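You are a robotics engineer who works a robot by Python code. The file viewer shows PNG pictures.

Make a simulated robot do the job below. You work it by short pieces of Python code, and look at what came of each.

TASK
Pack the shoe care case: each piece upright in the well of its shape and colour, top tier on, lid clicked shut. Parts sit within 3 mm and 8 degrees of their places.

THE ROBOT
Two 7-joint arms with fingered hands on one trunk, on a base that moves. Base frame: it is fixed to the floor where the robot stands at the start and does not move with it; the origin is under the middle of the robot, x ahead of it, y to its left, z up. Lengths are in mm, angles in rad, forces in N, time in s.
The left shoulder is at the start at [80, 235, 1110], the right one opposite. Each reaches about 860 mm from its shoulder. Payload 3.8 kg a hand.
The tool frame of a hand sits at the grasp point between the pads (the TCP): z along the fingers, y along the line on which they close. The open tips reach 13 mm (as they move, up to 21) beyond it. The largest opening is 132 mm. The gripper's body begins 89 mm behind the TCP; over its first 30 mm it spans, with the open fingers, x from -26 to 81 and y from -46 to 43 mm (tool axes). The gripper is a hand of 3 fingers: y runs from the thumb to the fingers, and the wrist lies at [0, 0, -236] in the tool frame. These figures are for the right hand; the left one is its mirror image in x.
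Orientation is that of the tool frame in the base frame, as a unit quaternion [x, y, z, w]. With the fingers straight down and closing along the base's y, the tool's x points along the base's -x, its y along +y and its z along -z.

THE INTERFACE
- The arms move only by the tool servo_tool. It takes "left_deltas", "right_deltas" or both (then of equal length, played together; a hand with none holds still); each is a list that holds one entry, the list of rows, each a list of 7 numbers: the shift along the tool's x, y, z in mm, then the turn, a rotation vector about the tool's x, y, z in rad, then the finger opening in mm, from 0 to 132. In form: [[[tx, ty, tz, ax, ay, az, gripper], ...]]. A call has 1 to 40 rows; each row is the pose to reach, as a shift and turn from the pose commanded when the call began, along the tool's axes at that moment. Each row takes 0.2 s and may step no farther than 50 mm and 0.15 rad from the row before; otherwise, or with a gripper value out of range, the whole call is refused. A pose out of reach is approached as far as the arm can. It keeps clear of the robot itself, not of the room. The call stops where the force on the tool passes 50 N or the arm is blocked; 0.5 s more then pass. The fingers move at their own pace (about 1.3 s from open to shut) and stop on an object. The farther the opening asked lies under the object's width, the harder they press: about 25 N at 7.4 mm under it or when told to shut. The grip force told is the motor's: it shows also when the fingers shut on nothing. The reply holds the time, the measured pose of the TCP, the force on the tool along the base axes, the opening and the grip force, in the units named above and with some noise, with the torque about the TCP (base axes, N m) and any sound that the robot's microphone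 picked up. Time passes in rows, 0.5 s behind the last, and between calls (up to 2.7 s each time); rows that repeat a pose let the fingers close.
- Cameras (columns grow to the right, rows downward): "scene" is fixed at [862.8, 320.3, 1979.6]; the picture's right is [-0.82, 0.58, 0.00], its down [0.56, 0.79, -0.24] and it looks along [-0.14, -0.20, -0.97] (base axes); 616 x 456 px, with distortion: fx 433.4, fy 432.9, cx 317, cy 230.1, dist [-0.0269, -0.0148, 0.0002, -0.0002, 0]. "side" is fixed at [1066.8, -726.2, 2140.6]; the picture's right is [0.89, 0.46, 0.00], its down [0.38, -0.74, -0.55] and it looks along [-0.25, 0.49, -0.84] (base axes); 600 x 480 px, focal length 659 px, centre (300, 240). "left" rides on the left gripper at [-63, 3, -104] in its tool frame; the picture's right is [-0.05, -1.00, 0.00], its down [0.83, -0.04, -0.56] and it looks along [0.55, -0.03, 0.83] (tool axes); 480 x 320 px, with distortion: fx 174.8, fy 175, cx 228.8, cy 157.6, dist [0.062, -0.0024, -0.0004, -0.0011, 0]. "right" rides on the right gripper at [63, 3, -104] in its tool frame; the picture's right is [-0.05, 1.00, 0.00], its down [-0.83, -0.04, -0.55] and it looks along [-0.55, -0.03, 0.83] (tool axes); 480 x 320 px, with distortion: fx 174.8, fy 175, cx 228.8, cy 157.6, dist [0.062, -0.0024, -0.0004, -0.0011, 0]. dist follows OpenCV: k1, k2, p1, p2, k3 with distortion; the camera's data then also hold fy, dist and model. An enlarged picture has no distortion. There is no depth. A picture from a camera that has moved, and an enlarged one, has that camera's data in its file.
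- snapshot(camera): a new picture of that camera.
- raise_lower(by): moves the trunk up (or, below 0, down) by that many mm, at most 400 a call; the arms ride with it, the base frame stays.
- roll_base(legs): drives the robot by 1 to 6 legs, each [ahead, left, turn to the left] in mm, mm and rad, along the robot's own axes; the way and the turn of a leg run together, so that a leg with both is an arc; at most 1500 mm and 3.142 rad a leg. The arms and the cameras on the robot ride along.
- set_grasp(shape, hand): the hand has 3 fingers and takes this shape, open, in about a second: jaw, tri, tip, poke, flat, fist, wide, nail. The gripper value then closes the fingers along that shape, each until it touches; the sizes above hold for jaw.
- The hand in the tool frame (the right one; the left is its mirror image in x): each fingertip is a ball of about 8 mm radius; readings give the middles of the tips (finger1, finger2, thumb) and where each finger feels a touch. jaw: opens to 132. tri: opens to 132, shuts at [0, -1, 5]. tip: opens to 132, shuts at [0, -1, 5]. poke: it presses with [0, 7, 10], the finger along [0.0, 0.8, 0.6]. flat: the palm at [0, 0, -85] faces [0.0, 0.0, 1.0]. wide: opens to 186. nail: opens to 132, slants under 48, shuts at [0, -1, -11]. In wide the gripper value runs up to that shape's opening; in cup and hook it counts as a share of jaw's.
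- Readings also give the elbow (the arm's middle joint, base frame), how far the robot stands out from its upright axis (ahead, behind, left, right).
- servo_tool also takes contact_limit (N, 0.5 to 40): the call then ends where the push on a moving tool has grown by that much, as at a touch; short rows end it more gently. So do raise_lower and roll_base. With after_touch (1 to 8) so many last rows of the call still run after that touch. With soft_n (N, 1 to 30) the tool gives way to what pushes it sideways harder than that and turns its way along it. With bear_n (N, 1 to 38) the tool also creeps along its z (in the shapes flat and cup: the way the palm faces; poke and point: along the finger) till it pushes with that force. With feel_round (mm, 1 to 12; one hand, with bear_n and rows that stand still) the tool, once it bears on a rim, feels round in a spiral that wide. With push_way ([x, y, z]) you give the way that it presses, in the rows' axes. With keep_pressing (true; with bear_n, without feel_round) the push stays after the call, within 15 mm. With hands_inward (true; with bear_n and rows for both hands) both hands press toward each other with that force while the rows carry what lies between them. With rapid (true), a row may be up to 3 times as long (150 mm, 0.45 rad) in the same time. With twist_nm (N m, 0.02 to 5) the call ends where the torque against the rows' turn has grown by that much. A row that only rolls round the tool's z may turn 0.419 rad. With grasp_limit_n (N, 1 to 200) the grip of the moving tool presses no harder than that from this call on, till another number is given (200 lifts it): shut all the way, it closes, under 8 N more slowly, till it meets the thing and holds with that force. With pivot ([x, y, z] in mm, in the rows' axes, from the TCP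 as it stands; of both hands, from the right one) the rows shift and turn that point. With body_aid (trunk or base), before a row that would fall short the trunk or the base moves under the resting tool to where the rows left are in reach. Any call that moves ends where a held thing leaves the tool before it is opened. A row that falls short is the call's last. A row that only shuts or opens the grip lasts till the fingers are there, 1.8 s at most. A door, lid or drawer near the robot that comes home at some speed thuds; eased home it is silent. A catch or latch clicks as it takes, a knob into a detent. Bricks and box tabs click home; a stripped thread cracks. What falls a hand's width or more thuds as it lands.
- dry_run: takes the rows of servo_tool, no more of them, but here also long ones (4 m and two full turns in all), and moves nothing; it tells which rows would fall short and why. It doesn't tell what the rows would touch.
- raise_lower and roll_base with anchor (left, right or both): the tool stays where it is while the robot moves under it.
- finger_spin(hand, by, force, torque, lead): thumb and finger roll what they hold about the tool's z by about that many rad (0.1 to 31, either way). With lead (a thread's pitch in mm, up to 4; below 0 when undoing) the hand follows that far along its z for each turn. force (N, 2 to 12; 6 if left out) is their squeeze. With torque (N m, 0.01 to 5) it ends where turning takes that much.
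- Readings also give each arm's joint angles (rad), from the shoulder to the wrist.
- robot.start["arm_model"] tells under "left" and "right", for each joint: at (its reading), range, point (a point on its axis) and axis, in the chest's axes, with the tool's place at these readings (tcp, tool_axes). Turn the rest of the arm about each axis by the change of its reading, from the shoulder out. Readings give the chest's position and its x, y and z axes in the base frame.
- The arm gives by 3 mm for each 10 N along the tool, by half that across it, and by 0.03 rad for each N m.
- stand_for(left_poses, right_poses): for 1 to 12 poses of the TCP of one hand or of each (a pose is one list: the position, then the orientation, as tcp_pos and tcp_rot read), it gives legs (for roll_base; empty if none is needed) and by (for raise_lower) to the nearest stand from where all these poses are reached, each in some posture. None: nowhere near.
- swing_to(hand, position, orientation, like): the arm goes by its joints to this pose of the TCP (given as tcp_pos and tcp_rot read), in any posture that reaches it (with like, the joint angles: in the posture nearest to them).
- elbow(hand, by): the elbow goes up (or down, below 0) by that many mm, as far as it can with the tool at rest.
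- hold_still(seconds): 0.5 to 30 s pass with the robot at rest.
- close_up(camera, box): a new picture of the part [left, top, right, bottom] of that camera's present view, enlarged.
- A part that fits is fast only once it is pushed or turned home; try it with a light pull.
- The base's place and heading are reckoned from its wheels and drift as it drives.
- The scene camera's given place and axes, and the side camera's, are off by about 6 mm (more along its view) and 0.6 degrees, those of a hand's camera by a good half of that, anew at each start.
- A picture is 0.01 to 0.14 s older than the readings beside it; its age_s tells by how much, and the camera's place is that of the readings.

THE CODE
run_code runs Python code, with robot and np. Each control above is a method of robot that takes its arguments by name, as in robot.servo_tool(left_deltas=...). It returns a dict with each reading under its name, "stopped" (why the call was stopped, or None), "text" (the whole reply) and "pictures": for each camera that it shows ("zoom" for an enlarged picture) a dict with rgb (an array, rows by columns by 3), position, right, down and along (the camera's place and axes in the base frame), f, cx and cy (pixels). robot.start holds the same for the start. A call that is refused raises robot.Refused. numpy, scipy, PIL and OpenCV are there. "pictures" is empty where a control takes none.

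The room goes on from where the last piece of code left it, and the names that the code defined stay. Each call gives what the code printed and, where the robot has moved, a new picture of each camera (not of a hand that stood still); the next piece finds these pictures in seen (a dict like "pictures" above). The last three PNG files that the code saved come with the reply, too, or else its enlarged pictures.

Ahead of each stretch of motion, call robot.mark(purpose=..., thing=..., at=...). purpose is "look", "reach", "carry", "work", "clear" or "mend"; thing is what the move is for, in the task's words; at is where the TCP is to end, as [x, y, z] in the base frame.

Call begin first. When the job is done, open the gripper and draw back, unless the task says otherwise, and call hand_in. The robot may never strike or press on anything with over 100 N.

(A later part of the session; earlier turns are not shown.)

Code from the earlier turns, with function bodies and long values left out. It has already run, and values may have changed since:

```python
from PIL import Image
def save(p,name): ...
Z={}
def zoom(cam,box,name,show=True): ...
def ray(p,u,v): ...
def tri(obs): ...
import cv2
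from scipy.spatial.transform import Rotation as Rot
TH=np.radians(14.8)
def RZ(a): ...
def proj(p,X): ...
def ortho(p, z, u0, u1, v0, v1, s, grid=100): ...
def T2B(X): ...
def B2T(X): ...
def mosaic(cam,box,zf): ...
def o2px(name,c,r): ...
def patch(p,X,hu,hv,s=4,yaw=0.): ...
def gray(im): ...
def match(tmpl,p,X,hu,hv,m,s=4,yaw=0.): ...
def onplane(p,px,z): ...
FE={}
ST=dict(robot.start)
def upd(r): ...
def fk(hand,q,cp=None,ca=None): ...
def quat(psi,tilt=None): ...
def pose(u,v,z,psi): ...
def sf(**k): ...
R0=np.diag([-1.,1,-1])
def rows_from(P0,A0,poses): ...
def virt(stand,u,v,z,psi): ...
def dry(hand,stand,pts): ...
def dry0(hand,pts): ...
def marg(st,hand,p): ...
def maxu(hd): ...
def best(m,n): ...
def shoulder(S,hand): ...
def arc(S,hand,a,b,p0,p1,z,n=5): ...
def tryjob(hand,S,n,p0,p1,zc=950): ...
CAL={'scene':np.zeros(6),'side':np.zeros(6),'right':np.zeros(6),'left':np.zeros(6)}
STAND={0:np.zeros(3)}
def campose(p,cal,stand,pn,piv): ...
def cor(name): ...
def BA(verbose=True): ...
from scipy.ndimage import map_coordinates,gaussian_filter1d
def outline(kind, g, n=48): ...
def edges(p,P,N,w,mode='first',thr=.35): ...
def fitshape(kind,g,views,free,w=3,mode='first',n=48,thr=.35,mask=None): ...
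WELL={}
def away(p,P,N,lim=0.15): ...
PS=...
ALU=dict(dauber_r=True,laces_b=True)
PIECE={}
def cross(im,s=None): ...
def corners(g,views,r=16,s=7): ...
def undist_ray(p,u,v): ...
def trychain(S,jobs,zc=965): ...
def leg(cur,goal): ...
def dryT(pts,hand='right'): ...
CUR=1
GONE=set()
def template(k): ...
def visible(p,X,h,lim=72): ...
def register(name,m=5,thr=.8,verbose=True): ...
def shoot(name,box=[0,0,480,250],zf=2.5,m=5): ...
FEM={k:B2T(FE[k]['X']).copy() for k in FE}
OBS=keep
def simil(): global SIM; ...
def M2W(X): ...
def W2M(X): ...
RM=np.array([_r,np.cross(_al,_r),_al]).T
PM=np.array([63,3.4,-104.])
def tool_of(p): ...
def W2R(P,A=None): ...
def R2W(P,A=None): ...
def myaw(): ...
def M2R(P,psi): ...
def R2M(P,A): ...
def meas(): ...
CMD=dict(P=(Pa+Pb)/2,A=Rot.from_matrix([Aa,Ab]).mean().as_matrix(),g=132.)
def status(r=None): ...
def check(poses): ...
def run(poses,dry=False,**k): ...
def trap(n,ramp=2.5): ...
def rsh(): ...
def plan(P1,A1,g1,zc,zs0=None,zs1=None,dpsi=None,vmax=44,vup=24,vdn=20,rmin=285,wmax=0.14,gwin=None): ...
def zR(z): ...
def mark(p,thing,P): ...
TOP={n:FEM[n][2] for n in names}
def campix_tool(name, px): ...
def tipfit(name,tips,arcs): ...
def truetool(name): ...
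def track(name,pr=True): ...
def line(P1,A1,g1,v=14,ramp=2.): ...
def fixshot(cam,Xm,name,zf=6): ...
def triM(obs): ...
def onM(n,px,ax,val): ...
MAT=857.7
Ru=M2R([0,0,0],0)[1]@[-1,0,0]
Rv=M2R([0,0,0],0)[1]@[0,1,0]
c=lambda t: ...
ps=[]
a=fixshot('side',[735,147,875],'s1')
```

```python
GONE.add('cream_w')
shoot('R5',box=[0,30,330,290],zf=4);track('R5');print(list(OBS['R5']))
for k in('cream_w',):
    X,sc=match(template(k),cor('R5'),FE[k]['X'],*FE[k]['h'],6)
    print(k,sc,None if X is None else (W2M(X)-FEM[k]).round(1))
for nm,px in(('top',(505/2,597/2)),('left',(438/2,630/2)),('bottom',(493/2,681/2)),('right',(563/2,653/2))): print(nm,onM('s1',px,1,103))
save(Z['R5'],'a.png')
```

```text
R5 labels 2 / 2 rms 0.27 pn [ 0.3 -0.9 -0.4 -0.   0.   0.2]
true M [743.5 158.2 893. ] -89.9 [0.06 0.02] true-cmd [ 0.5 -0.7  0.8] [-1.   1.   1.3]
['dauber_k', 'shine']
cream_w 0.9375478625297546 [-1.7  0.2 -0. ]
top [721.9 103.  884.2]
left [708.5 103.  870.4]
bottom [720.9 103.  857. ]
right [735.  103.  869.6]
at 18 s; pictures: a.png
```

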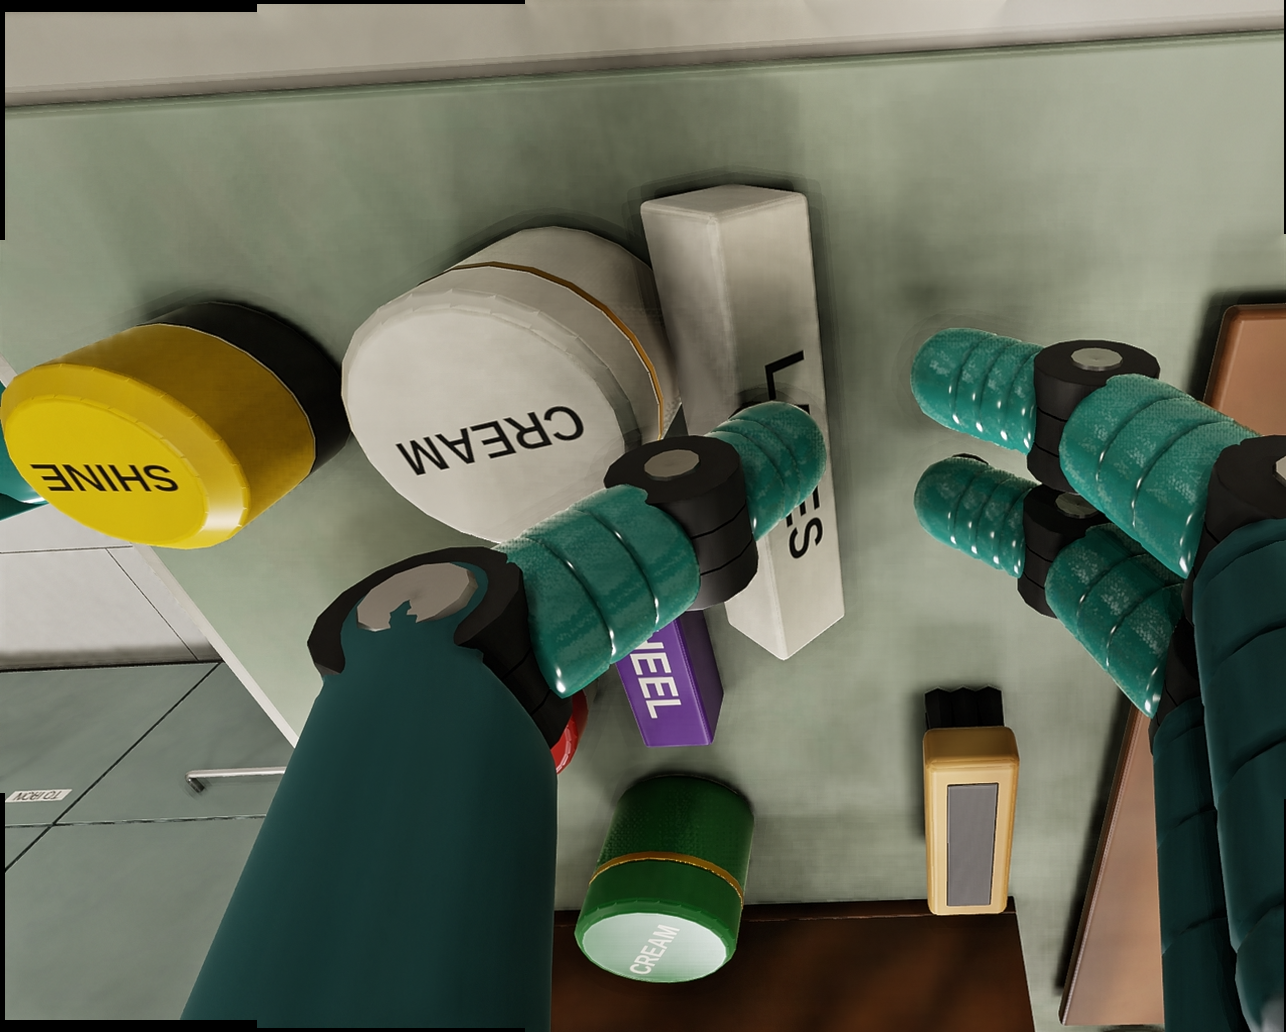

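```python
ps=[(CMD['P']+Ru*du+[0,0,dz],CMD['A'],14.) for du,dz in((-1,-.5),(-3,-1),(-5.5,-1.4),(-8,-1.7),(-9,-1.8))]
mark('mend','white laces',ps[-1][0]);r=run(ps,contact_limit=6)
a=fixshot('side',[735,147,875],'s1');Image.fromarray(a['rgb']).resize((1200,960),Image.LANCZOS).save('a.png')
```

```text
t 18.9 M [735.2 159.3 891.2] psi -90.0 tilt [0. 0.] meas-cmd [0.9 0.6 0.8] [-1.  2. -1.] w 13.6 ff 0.0 F [-0.7, -0.1, 2.1] T [0.0, 0.05, -0.04] q [2.103, 0.667, -1.44, 1.651, 1.751, -1.464, 1.414]
  | right_touch: [-, -, [0.4, -19.0, 14.8]]
  | right joints allow a turn about the tool's z of: [1.571, -4.363]
  | stops so far: 1
at 19 s; pictures: scene, right, side, a.png
```

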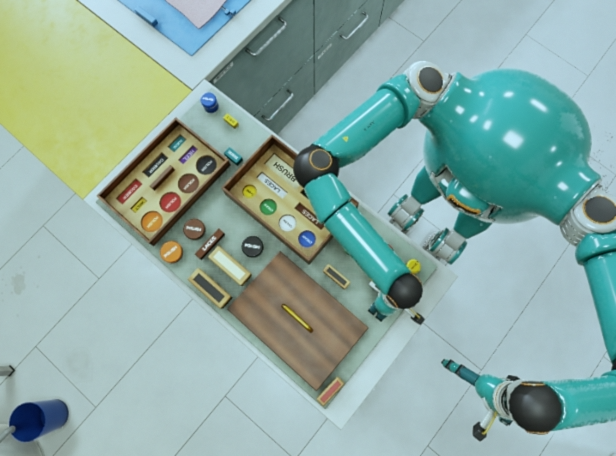

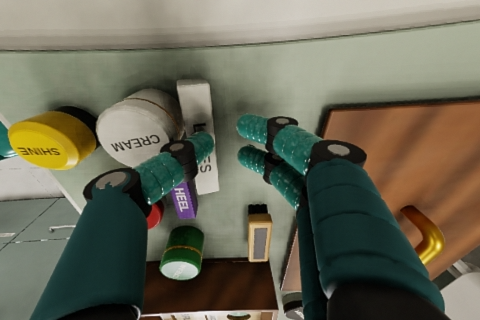

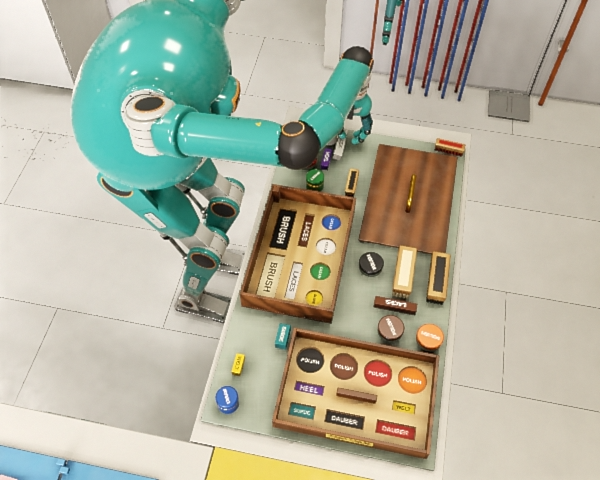

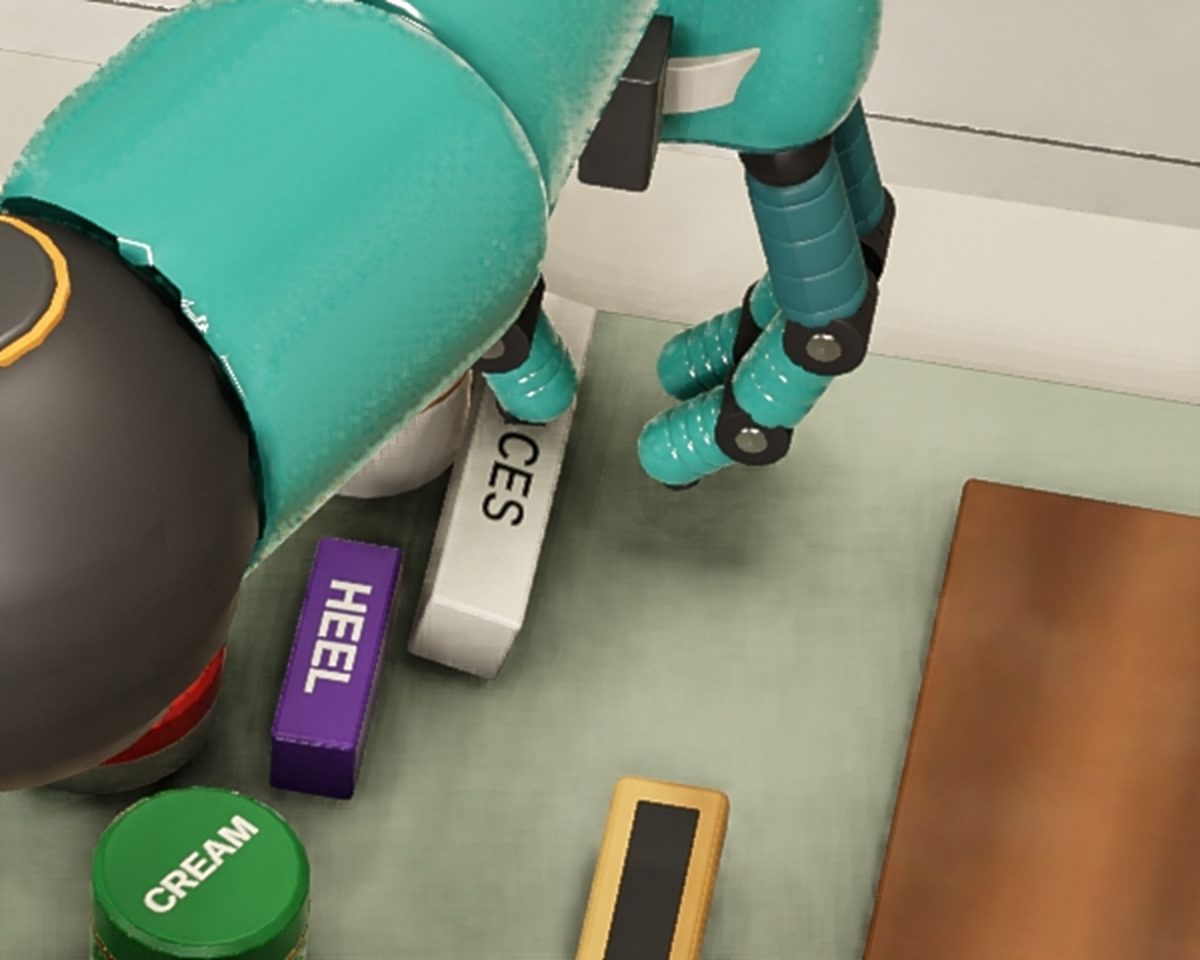

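```python
def locate(k,name,m=12,yaws=(0,),z=None):
    p=cor(name);best=(None,0,0)
    X0=FE[k]['X'].copy() if z is None else z
    for y in yaws:
        X,sc=match(template(k),p,X0,*FE[k]['h'],m,yaw=np.radians(y))
        if sc>best[1]: best=(X,sc,y)
    return best
shoot('R6',box=[0,30,330,290],zf=3);track('R6')
X,sc,y=locate('cream_w','R6',14,yaws=range(-12,13,3));print(sc,y,W2M(X)-FEM['cream_w'])
jar=W2M(X)+np.r_[PIECE['cream_w'][:2]-FEM['cream_w'][:2],0]
def gripR(Xm,psi,z,yoff=0.):
    P,A=M2R([Xm[0],Xm[1],z],psi);return P-A[:,1]*yoff,A
P,A=gripR(jar,-10,TOP['cream_w']-3,0.8)
ps=plan(P,A,62,zR(935),zs0=zR(920),zs1=zR(925),vdn=12);print(len(ps),[round(p[2],1) for p in ps],[round(W2M(R2W(p[0]))[2]) for p in ps])
```

```text
R6 labels 3 / 3 rms 0.45 pn [ 0.6 -1.2  1.2 -0.4  0.2  0.5]
true M [734.5 158.9 891.4] -89.87 [-0.07 -0.02] true-cmd [ 0.4 -0.   1. ] [-2.2  3.   1.9]
0.8017642498016357 0 [-7.61563418  0.14209615 -0.02713167]
19 [14.0, 14.0, 14.0, 16.1, 22.4, 28.6, 34.8, 41.0, 47.2, 53.5, 59.7, 62.0, 62.0, 62.0, 62.0, 62.0, 62.0, 62.0, 62.0] [896, 913, 930, 935, 935, 935, 935, 935, 935, 935, 935, 935, 935, 933, 927, 916, 905, 898, 896]
at 19 s; pictures: 301_zoom.png, 302_zoom.png, 303_zoom.png
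```

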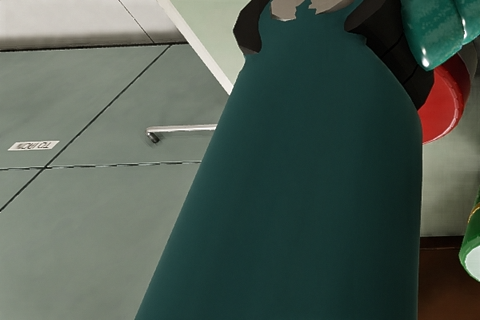

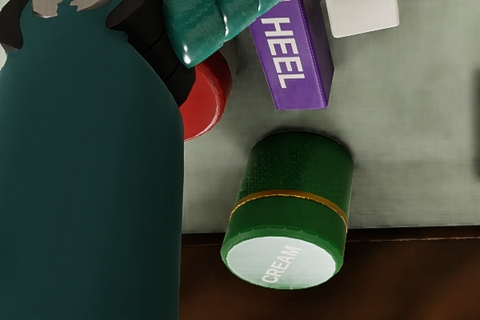

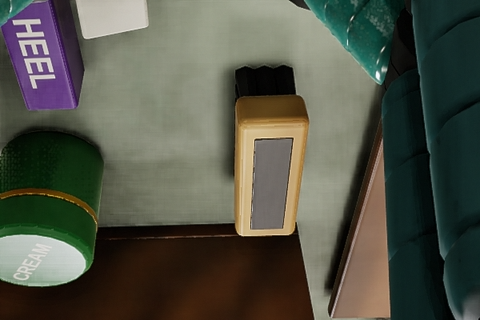

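```python
def quant(ps):
    g=CMD['g'];gf=ps[-1][2];out=[]
    for P,A,x in ps:
        if abs(x-gf)<3.5 and abs(gf-g)>1e-6 and abs(x-g)>1e-6: g=gf
        elif abs(x-g)>=3.5: g=x
        out.append((P,A,g))
    return out
ps=quant(ps);print([round(p[2]) for p in ps],run(ps,dry=True))
mark('reach','white cream jar',P);r=run(ps)
shoot('R7',box=[0,0,480,290],zf=2.5);track('R7');print(list(OBS['R7']))
X,sc,y=locate('cream_w','R7',14,yaws=range(-12,13,3));print(sc,y,W2M(X)-FEM['cream_w']);save(Z['R7'],'a.png')
```

```text
[14, 14, 14, 14, 22, 29, 35, 41, 47, 53, 62, 62, 62, 62, 62, 62, 62, 62, 62] every row is in reach
t 23.1 M [680.3 167.4 896.9] psi -10.3 tilt [0. 0.] meas-cmd [-0.8  1.   0.9] [ 0.  0. -6.] w 61.6 ff 0.1 F [0.4, -0.1, 0.3] T [0.01, -0.02, 0.03] q [2.049, 0.661, -1.337, 1.834, 1.7, -1.527, 0.215]
  | right joints allow a turn about the tool's z of: [2.793, -3.142]
  | stops so far: 1
no labels
true M [680.7 167.1 897.5] -10.26 [ 0.21 -0.01] true-cmd [-0.4  0.8  1.5] [ 0.8 -3.6 -4.5]
[]
0.9085359573364258 0 [-7.92875281  1.18385538 -0.02712212]
at 23 s; pictures: scene, right, side, a.png
```

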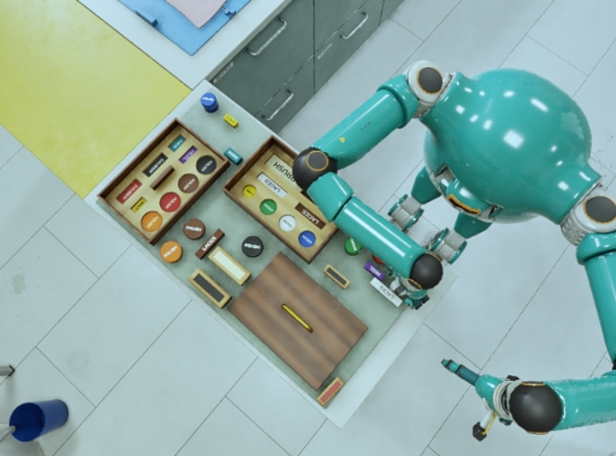

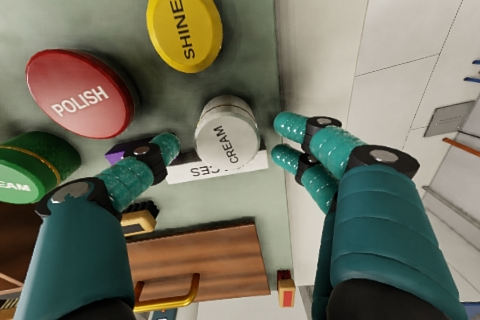

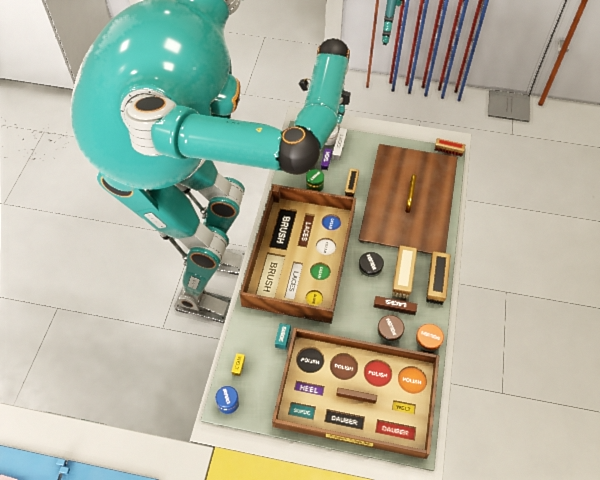

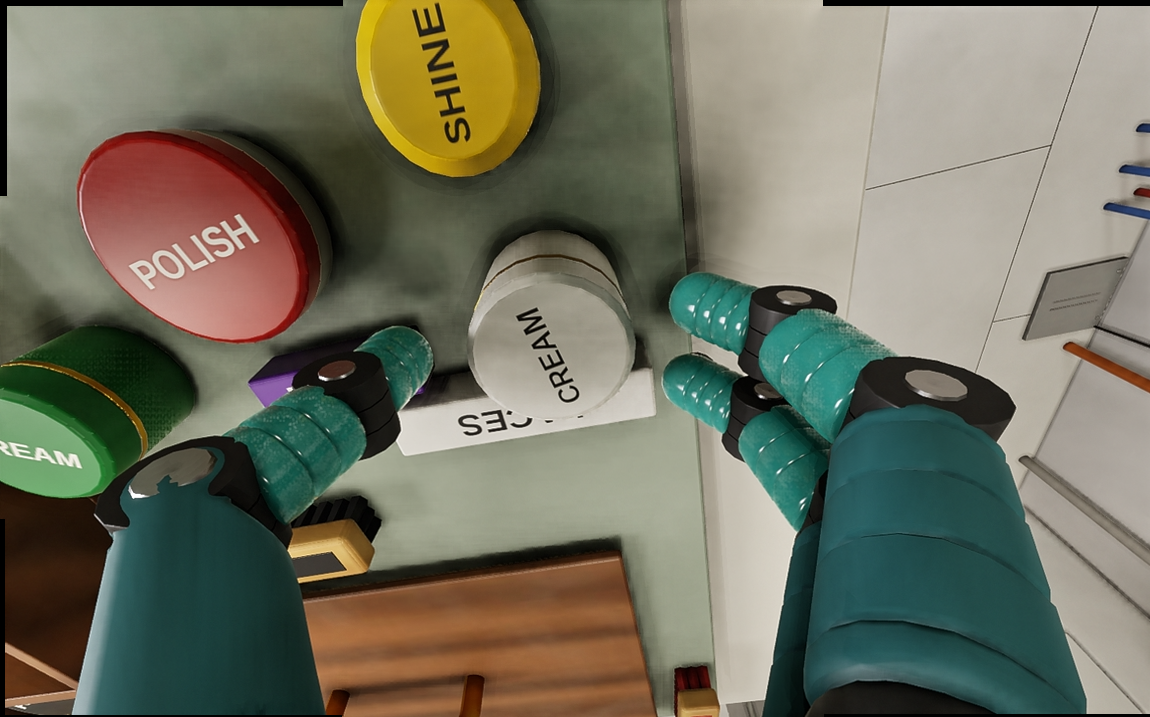

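```python
def gray(im):
    g=im.astype(np.float32).mean(2);return cv2.GaussianBlur(g,(0,0),1.2)-cv2.GaussianBlur(g,(0,0),10)
register('R7');track('R7')
def close(force=7.5):
    r=run([(CMD['P'],CMD['A'],0.)],grasp_limit_n=force);print(ST['right_fingertips']);return r
r=close()
shoot('R8',box=[0,0,400,290],zf=2.5);track('R8');print(list(OBS['R8']))
X,sc,y=locate('cream_w','R8',14,yaws=range(-12,13,3));print(sc,y,W2M(X)-FEM['cream_w']);save(Z['R8'],'a.png')
```

```text
R7 labels 1 / 1 rms 0.17 pn [ 0.3 -0.3  0.4 -0.2 -0.1  0. ]
true M [681.  166.7 897.9] -10.26 [ 0.22 -0.02] true-cmd [-0.   0.5  1.9] [ 0.7 -3.7 -4.5]
t 24.6 M [681.7 167.3 895.2] psi -10.3 tilt [0. 0.] meas-cmd [ 0.5  1.3 -0.8] [ 0.  0. -6.] w 36.5 ff 7.3 F [0.4, 0.4, -0.3] T [-0.03, 0.01, 0.01] q [2.047, 0.661, -1.337, 1.834, 1.698, -1.525, 0.215]
  | right_mean force: [-0.02, 0.08, -0.07]
  | right_touch: [[8.2, 21.1, 5.4], [-9.0, 21.1, 4.5], [1.6, -20.7, 4.2]]
  | right joints allow a turn about the tool's z of: [2.793, -3.142]
  | stops so far: 1
[[12.2, 26.2, 5.0], [-11.8, 26.0, 5.4], [0.0, -28.1, 4.0]]
R8 labels 1 / 1 rms 0.23 pn [-0.2 -0.9  0.6 -0.3  0.  -0.1]
true M [681.  166.7 896.7] -10.23 [ 0.2  -0.02] true-cmd [-0.   0.5  0.7] [ 0.5 -3.4 -4. ]
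['polish_r']
0.9639731049537659 0 [-7.42076536  0.5479204  -0.0271144 ]
at 25 s; pictures: scene, right, side, a.png
```

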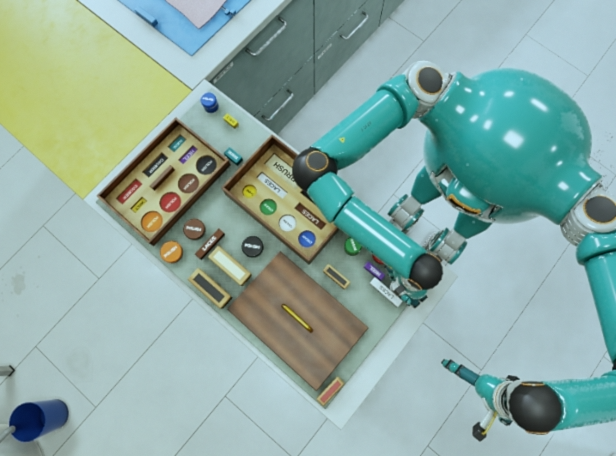

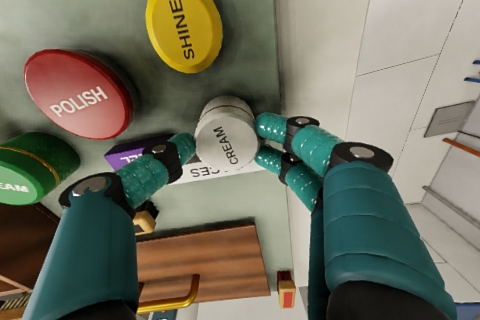

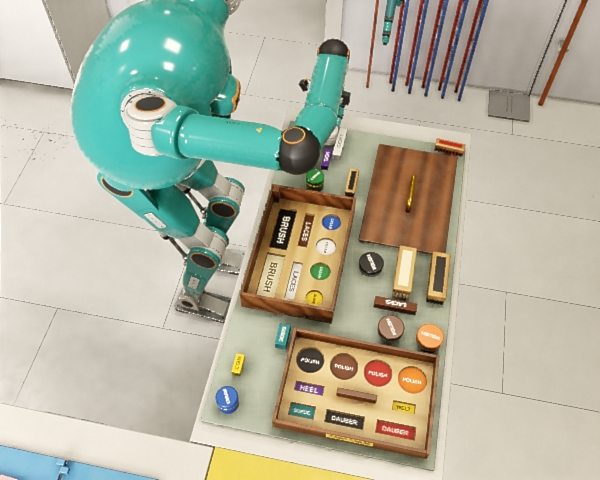

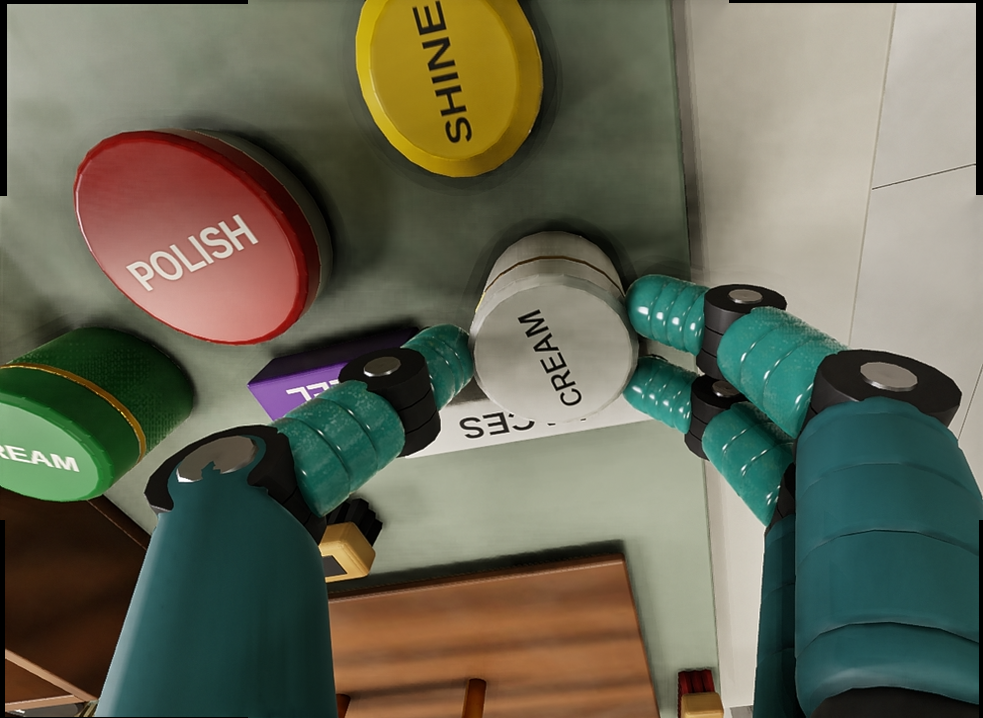

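```python
H={}
def hold(n,name,yaws=np.arange(-8,8.1,1),X0=None,m=8):
    p=cor(name);X,sc,y=locate(n,name,m,yaws,X0)
    X,sc,y=locate(n,name,2,np.arange(y-1,y+1.01,.25),X)
    off=np.r_[PIECE[n][:2]-FEM[n][:2],0]@RZ(np.radians(y)+myaw()).T
    P,A=truetool(name)
    H.update(n=n,lab=A.T@(X-P),c=A.T@(X+off-P),Rt=A.T@RZ(TH+np.radians(y)),Rp=A.T@RZ(myaw()+np.radians(y)+PIECE[n][3]),h=TOP[n]-MAT)
    H['t']=tpatch(name,H['lab'],H['Rt'],*FE[n]['h'])
    print('held',n,'score',round(sc,2),'yaw',y,'centre in tool',H['c'].round(1),'moved',(W2M(X)-FEM[n]).round(1))
def toolcam(name):
    p=dict(Z[name]);cal=CAL['right'];Rc=RM@Rot.from_rotvec(cal[3:]/1000).as_matrix()
    p.update(position=PM+RM@cal[:3],right=Rc[:,0],down=Rc[:,1],along=Rc[:,2]);return p
def tpatch(name,X,R,hu,hv,s=4):
    p=toolcam(name);us=np.arange(-int(hu*s),int(hu*s)+1)[::-1]/s;vs=np.arange(-int(hv*s),int(hv*s)+1)[::-1]/s
    U,V=np.meshgrid(us,vs,indexing='ij');q=proj(p,np.stack([U,V,0*U],-1)@R.T+X).astype(np.float32)
    return cv2.remap(p['rgb'],q[...,0],q[...,1],cv2.INTER_CUBIC)
def slip(name,m=5):
    hu,hv=FE[H['n']]['h'];best=(0,)
    for y in np.arange(-4,4.1,.5):
        R=H['Rt']@RZ(np.radians(y));im=tpatch(name,H['lab'],R,hu+m,hv+m);C=cv2.matchTemplate(gray(im),gray(H['t']),cv2.TM_CCOEFF_NORMED)
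        r,c=np.unravel_index(C.argmax(),C.shape)
        if C[r,c]>best[0]: best=(C[r,c],y,R@[-(r-(C.shape[0]-1)/2)/4,-(c-(C.shape[1]-1)/2)/4,0])
    print('slip score',round(float(best[0]),2),'yaw',best[1],'shift in tool',best[2].round(2));return best
FLOOR=863.7;INS=870.2
def placeR(n,psi,zb,lean=None):
    """tool pose (reported) that puts the held piece's underside at height zb over its well; lean: rotvec in table frame"""
    g=WELL[n];Rm=RZ(myaw());A0=Rm@RZ(np.radians(psi))@R0
    Rp=A0@H['Rp'];y=np.arctan2(Rp[1,0],Rp[0,0])
    if PS[n.split('_')[0]][0]=='r': y=myaw()+g[3]+np.round((y-myaw()-g[3])/(np.pi/2))*np.pi/2
    Rp=RZ(y)
    if lean is not None: Rp=Rot.from_rotvec(Rm@np.radians(lean)).as_matrix()@Rp
    A=Rp@H['Rp'].T;top=M2W([g[0],g[1],zb])+Rp[:,2]*H['h']*SIM[0]
    return W2R(top-A@H['c'],A)
def heldpose(name):
    P,A=truetool(name);Rp=A@H['Rp'];b=W2M(P+A@H['c']-Rp[:,2]*H['h']*SIM[0]);Rp=RZ(-myaw())@Rp;g=WELL[H['n']]
    y=np.degrees(np.arctan2(Rp[1,0],Rp[0,0])-g[3]);print('underside minus well',(b[:2]-g[:2]).round(2),'z',b[2].round(1),'yaw',round((y+45)%90-45,2),'lean',np.degrees(Rp[:2,2]).round(2))
    return b
hold('cream_w','R8',X0=M2W(FEM['cream_w']+[-7.5,0.5,0]))
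P,A=placeR('cream_w',-10,INS+7);zt=CMD['P'][2]
ps=plan(P,A,0.,zt+78,zs0=zt+50,zs1=zt+66,vdn=16);print(len(ps),run(ps,dry=True))
mark('carry','white cream jar',placeR('cream_w',-10,FLOOR)[0]);r=run(ps)
shoot('R9',box=[0,0,480,290],zf=2.5);track('R9');print(list(OBS['R9']));slip('R9');heldpose('R9');save(Z['R9'],'a.png')
```

```text
held cream_w score 0.98 yaw 0.0 centre in tool [-0.1  0.8 -2.3] moved [-7.4  0.5  0. ]
18 every row is in reach
t 28.6 M [ 736.7 -164.8  917. ] psi -9.9 tilt [ 0.11 -0.02] meas-cmd [0.5 0.6 0.9] [-0.  1.  2.] w 36.7 ff 7.4 F [-0.8, -0.2, -1.0] T [0.03, -0.01, 0.01] q [1.778, 1.515, -1.225, 1.916, 1.756, -1.55, -0.586]
  | right_touch: [[8.1, 20.8, 4.7], [-9.5, 20.9, 4.8], [0.6, -20.5, 4.2]]
  | right joints allow a turn about the tool's z of: [3.491, -2.443]
  | stops so far: 1
R9 labels 10 / 10 rms 0.33 pn [ 0.7 -0.7 -0.7 -0.7  0.3  0.6]
true M [ 736.9 -166.   917.4] -9.75 [0.18 0.06] true-cmd [ 1.  -0.5  1.2] [1.3 0.6 4.4]
['brush_k', 'brush_c', 'laces_b', 'polish_k', 'polish_o', 'w_cream_b', 'w_cream_g', 'w_shine', 'w_laces_b', 'w_laces_w']
slip score 0.98 yaw -1.0 shift in tool [-0.21  0.29  0.  ]
underside minus well [ 0.85 -0.68] z 878.4 yaw 0.48 lean [ 0.01 -0.08]
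at 29 s; pictures: scene, right, side, a.png
```

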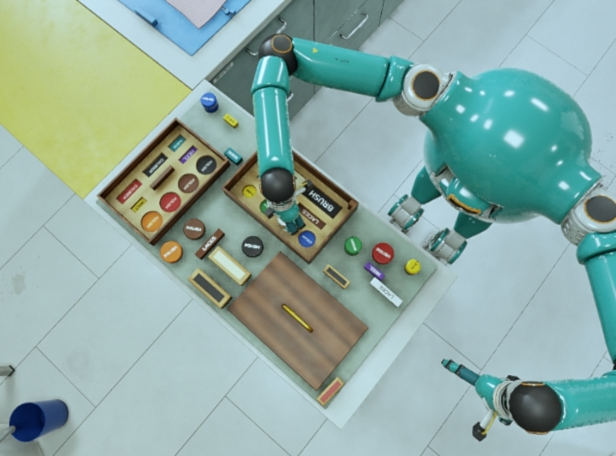

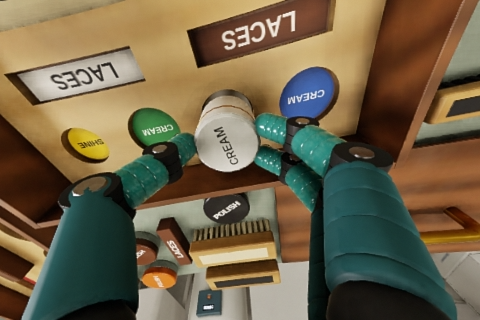

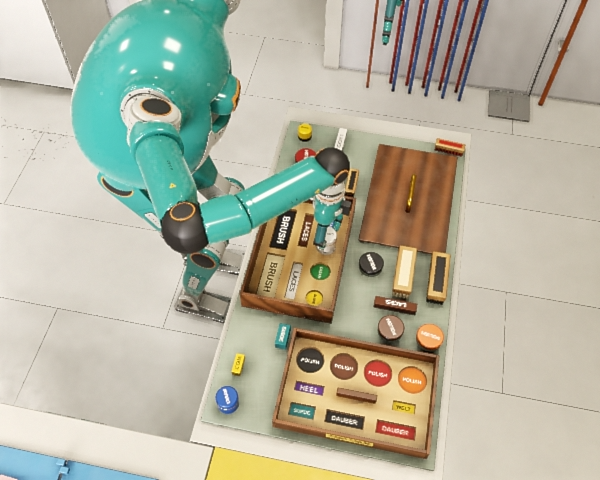

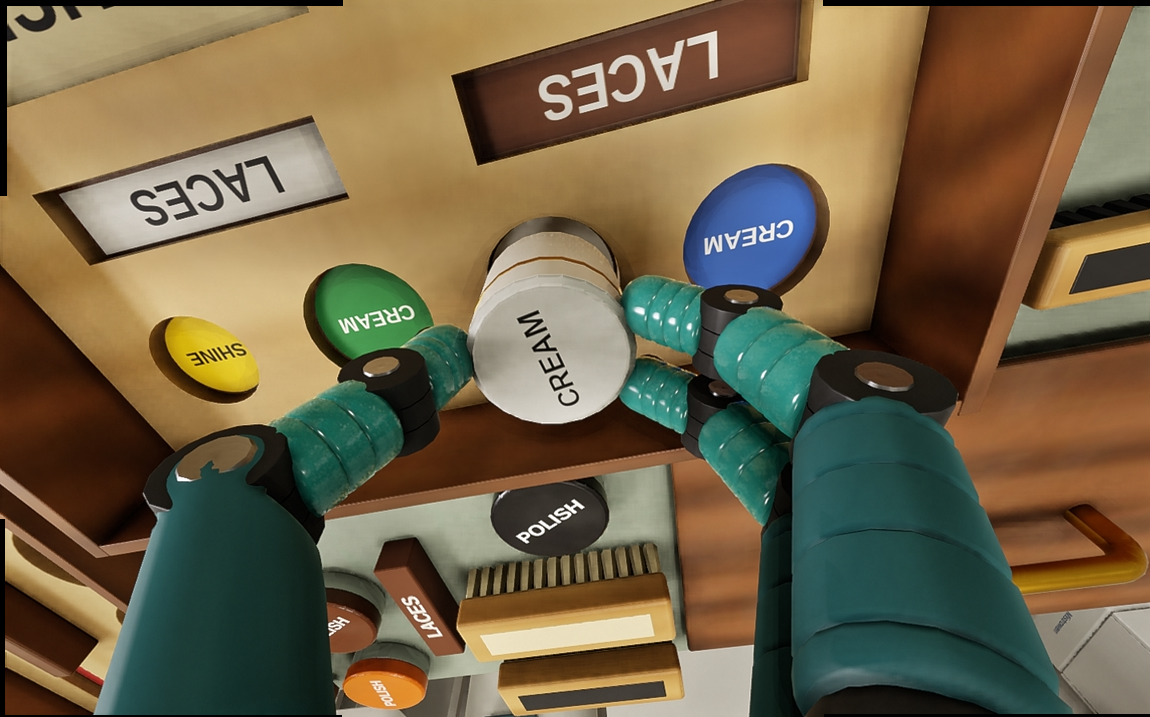

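```python
def drawM(im,p,pts,col):
    for x,y in proj(p,M2W(pts)): cv2.circle(im,(int(x*16),int(y*16)),12,col,-1,cv2.LINE_AA,4)
def heldview(name,fn='a.png',half=None):
    z=robot.close_up(camera='right',box=[165,65,300,185])['pictures']['zoom']
    p=cor(name);p=dict(p);p.update(f=z['f'],cx=z['cx'],cy=z['cy']);im=np.array(z['rgb']).astype(np.uint8)
    im=cv2.resize(im,None,fx=2,fy=2,interpolation=cv2.INTER_CUBIC);p.update(f=2*z['f'],cx=2*z['cx']+.5,cy=2*z['cy']+.5)
    n=H['n'];kind,a,b=PS[n.split('_')[0]]
    drawM(im,p,outline(kind,WELL[n],64)[0],(255,0,255))
    if kind=='r' and n not in ALU: a,b=b,a
    P,A=truetool(name);Rp=A@H['Rp'];top=P+A@H['c'];O=outline(kind,[0,0,0,0,a,b],64)[0]
    drawM(im,p,W2M(top+(O-[0,0,H['h']])@Rp.T),(255,0,0));drawM(im,p,W2M(top+(O-[0,0,2.5 if kind=='c' else .5])@Rp.T),(0,255,255))
    Image.fromarray(im).save(fn)
BA(3);print(simil(),M2W([700,0,MAT]))
hold('cream_w','R8',X0=M2W(FEM['cream_w']+[-7.5,0.5,0]));s=slip('R9');H['c']=H['c']+s[2];track('R9');heldpose('R9');heldview('R9')
```

```text
scene [-4.  -5.5 -9.7  1.7  0.  -5.6] +- [1.8 1.6 2.8 0.8 1.  2.2]
side [-2.6 -5.  -8.8 -1.1  5.   3.3] +- [2.1 1.7 3.2 0.4 1.4 2. ]
right [ 1.6  3.2  5.9 -0.7  3.7  0.7] +- [0.6 1.4 1.8 0.9 1.5 1.7]
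left [0. 0. 0. 0. 0. 0.] +- [2.5 2.5 2.5 4.  4.  4. ]
stand 0 [0. 0. 0.] +- [0. 0. 0.]
stand 1 [ 0.5 -1.1  3.7] +- [1.3 1.4 1.8]
R7 1 rms 0.08 [] [ 0.3  0.1 -0.   0.  -0.1  0.1]
R8 1 rms 0.12 [] [-0.3 -0.4  0.2 -0.2  0.1 -0.1]
R9 10 rms 0.25 [] [ 0.3 -0.3 -0.7 -0.4  0.3  0.3]
(np.float64(0.996862740954759), np.float64(0.09798190332378454)) [677.72498752 174.50305517 871.98085089]
held cream_w score 0.98 yaw 0.25 centre in tool [ 0.1  0.7 -2.5] moved [-7.6  0.3 -0. ]
slip score 0.97 yaw -1.0 shift in tool [-0.21  0.29  0.  ]
true M [ 737.  -166.   917.5] -9.71 [0.19 0.08] true-cmd [ 0.6 -0.1  1.1] [1.6 0.6 4.1]
underside minus well [ 0.96 -0.41] z 878.7 yaw 0.71 lean [ 0.01 -0.09]
at 29 s; pictures: a.png
```

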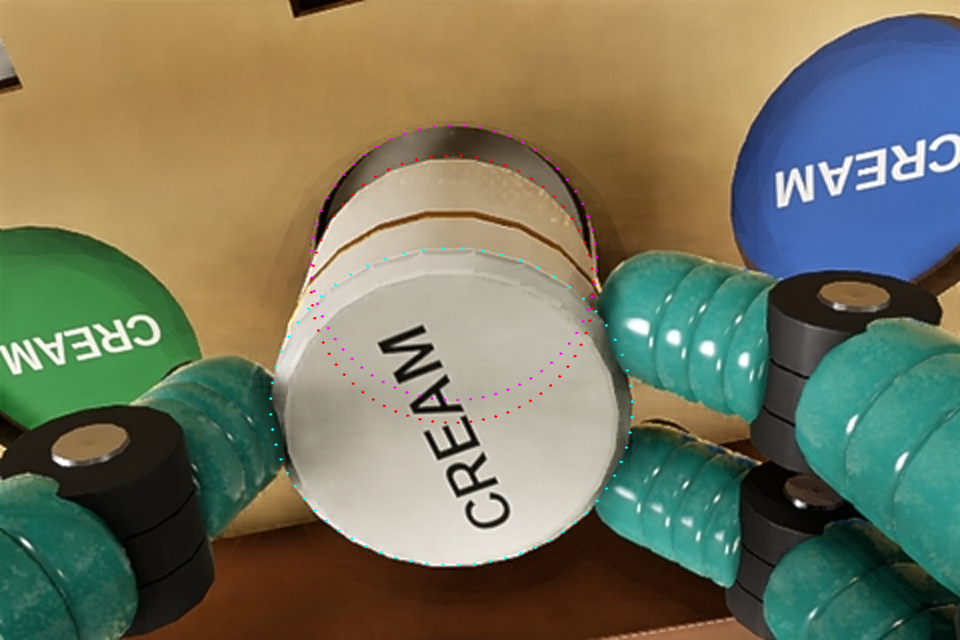

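```python
def lower(name,zb=FLOOR-.6,lim=3,lean=None,extra=(0,0)):
    b=heldpose(name);g=WELL[H['n']];P,A=W2R(*truetool(name))
    psi=R2M(P,A)[1];Pt,At=placeR(H['n'],psi,zb,lean);Pt=Pt+Ru*extra[0]+Rv*extra[1]
    d=Pt-P;w=Rot.from_matrix(At@A.T).as_rotvec();w=w*(np.linalg.norm(w)>.004)
    if np.linalg.norm(w)==0: d=M2W([g[0]+extra[0],g[1]+extra[1],zb])-M2W(b);d=RZ(-STAND[CUR][2]/1000)@d
    n=max(4,int(np.ceil(-d[2]/4))+1);ps=[];f=trap(n,1.)
    for i in range(1,n+1):
        s=min(1,i/2+.1);ps.append((CMD['P']+np.r_[d[:2]*s,d[2]*(f(i) if i>1 else f(i)*.7)],Rot.from_rotvec(w*s).as_matrix()@CMD['A'],CMD['g']))
    return run(ps,contact_limit=lim)
r=lower('R9')
shoot('R10',box=[60,0,400,200],zf=2.5);track('R10');slip('R10');heldpose('R10');heldview('R10')
```

```text
underside minus well [ 0.96 -0.41] z 878.7 yaw 0.71 lean [ 0.01 -0.09]
t 30.4 M [ 735.7 -166.8  901.9] psi -9.8 tilt [ 0.11 -0.02] meas-cmd [0. 0. 0.] [0. 0. 0.] w 37.1 ff 7.6 F [0.2, -0.2, 0.6] T [-0.06, 0.0, 0.0] q [1.747, 1.517, -1.232, 1.932, 1.733, -1.517, -0.579]
STOPPED stopped in row 5 (right hand): the force on the tool changed by as much as was asked; the commanded pose now lies on the row's line, as far along as the tool got
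  | right_touch: [[7.6, 21.3, 4.9], [-9.0, 20.2, 4.6], [1.2, -20.7, 2.9]]
  | right joints allow a turn about the tool's z of: [3.491, -2.443]
  | stops so far: 1
  | stopped in row 5 (right hand): the force on the tool changed by as much as was asked; the commanded pose now lies on the row's line, as far along as the tool got
R10 labels 4 / 4 rms 0.26 pn [-0.  -1.  -0.4 -0.1  0.1 -0.5]
true M [ 734.8 -166.1  901.6] -9.7 [ 0.16 -0.  ] true-cmd [-1.   0.4 -0.2] [ 0.6 -0.7  2.3]
slip score 0.97 yaw -1.0 shift in tool [-0.25  0.04  0.  ]
underside minus well [-1.24 -0.61] z 862.8 yaw 0.72 lean [ 0.04 -0.01]
at 30 s; pictures: scene, right, side, a.png
```

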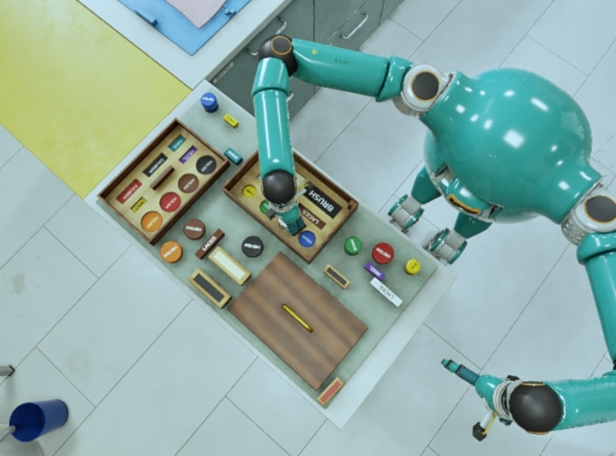

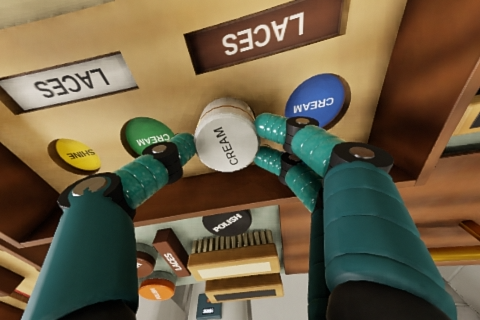

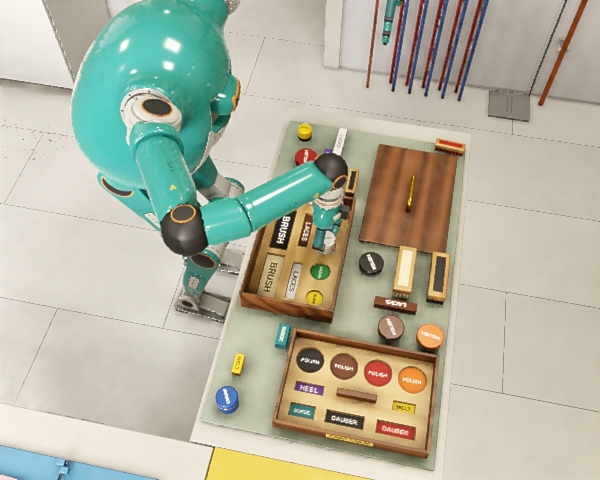

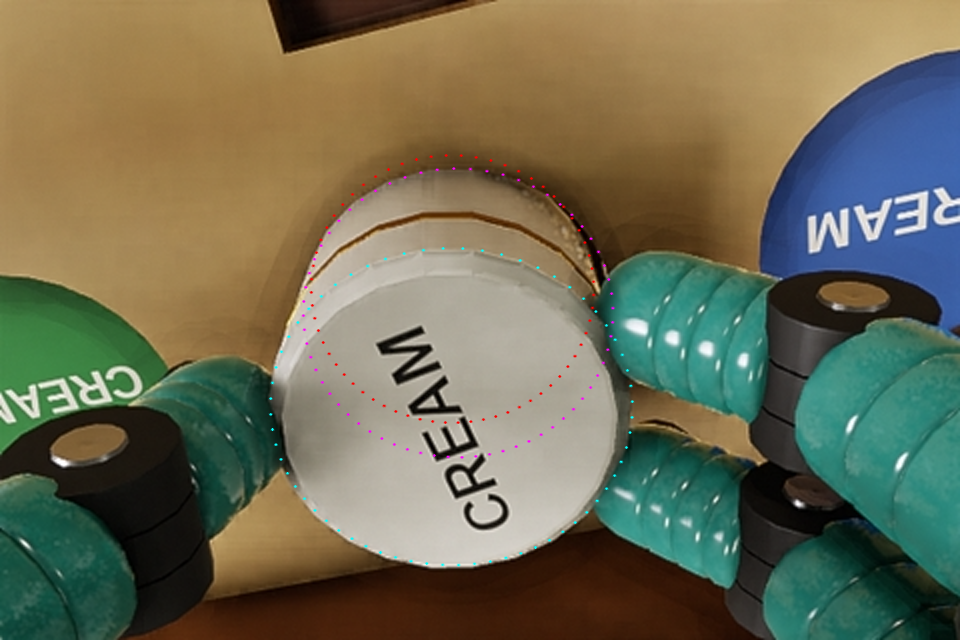

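```python
_run0=run
def run(poses,dry=False,**k):
    rows=rows_from(CMD['P'],CMD['A'],poses)
    if dry: return robot.dry_run(right_deltas=[rows])['text'].split('\n')[0]
    P0_,A0=CMD['P'].copy(),CMD['A'].copy()
    r=upd(robot.servo_tool(right_deltas=[rows],**k))
    CMD.update(P=poses[-1][0].copy(),A=poses[-1][1].copy(),g=poses[-1][2])
    if r['stopped']:
        P,A=meas()
        if 'lies on the row' in r['stopped']:
            i=int(r['stopped'].split('row ')[1].split()[0].strip(':'))-1
            a=poses[i-1] if i>0 else (P0_,A0);b=poses[i];d=b[0]-a[0];s=np.clip((P-a[0])@d/max(d@d,1e-9),0,1)
            CMD.update(P=a[0]+d*s,A=a[1]@Rot.from_rotvec(Rot.from_matrix(a[1].T@b[1]).as_rotvec()*s).as_matrix(),g=b[2])
        else: CMD.update(P=P,A=A)
    status(r);return r
Pt,At=placeR('cream_w',-10,FLOOR);Pq,Aq=W2R(*truetool('R10'))
CMD['P']=np.r_[Pt[:2]-[0.6,-0.1],Pq[2]];CMD['A']=Rot.from_rotvec([0,0,0]).as_matrix()@ps[-1][1] if False else CMD['A']
print(CMD['P']-Pq)
def release(n,g):
    mark('clear',n,CMD['P']);r=run([(CMD['P'],CMD['A'],float(g))]);return r
release('white cream jar',50)
GONE.add('w_cream_w')
def relocate(n,Xm,yaws=np.arange(-10,10.1,1),m=12,cams=('scene','side')):
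    out=[]
    for cam in cams:
        fixshot(cam,Xm,'f_'+cam);X,sc,y=locate(n,'f_'+cam,m,yaws,M2W(Xm))
        if X is None: print(cam,'none');continue
        X,sc,y=locate(n,'f_'+cam,2,np.arange(y-1,y+1.01,.25),X);print(cam,round(sc,2),y,W2M(X).round(1));out.append((W2M(X),y,sc))
    return out
o=relocate('laces_w',[710,149,TOP['laces_w']])
Image.fromarray(np.hstack([Z['f_scene']['rgb'],Z['f_side']['rgb'][:456]])).save('a.png')
```

```text
[0.41223779 0.99733283 0.        ]
t 31.6 M [ 735.7 -166.9  901.7] psi -9.8 tilt [0.14 0.09] meas-cmd [ 0.7 -1.5  0. ] [2. 0. 0.] w 49.3 ff 0.1 F [-0.7, 0.1, 0.1] T [0.01, 0.02, 0.01] q [1.747, 1.517, -1.232, 1.932, 1.733, -1.515, -0.579]
  | right_mean force: [-0.14, -0.18, 0.28]
  | right joints allow a turn about the tool's z of: [3.491, -2.443]
  | stops so far: 1
scene 1.0 -2.0 [712.6 148.6 877.9]
side 0.99 -1.75 [712.4 148.6 877.9]
at 32 s; pictures: scene, right, side, a.png
```

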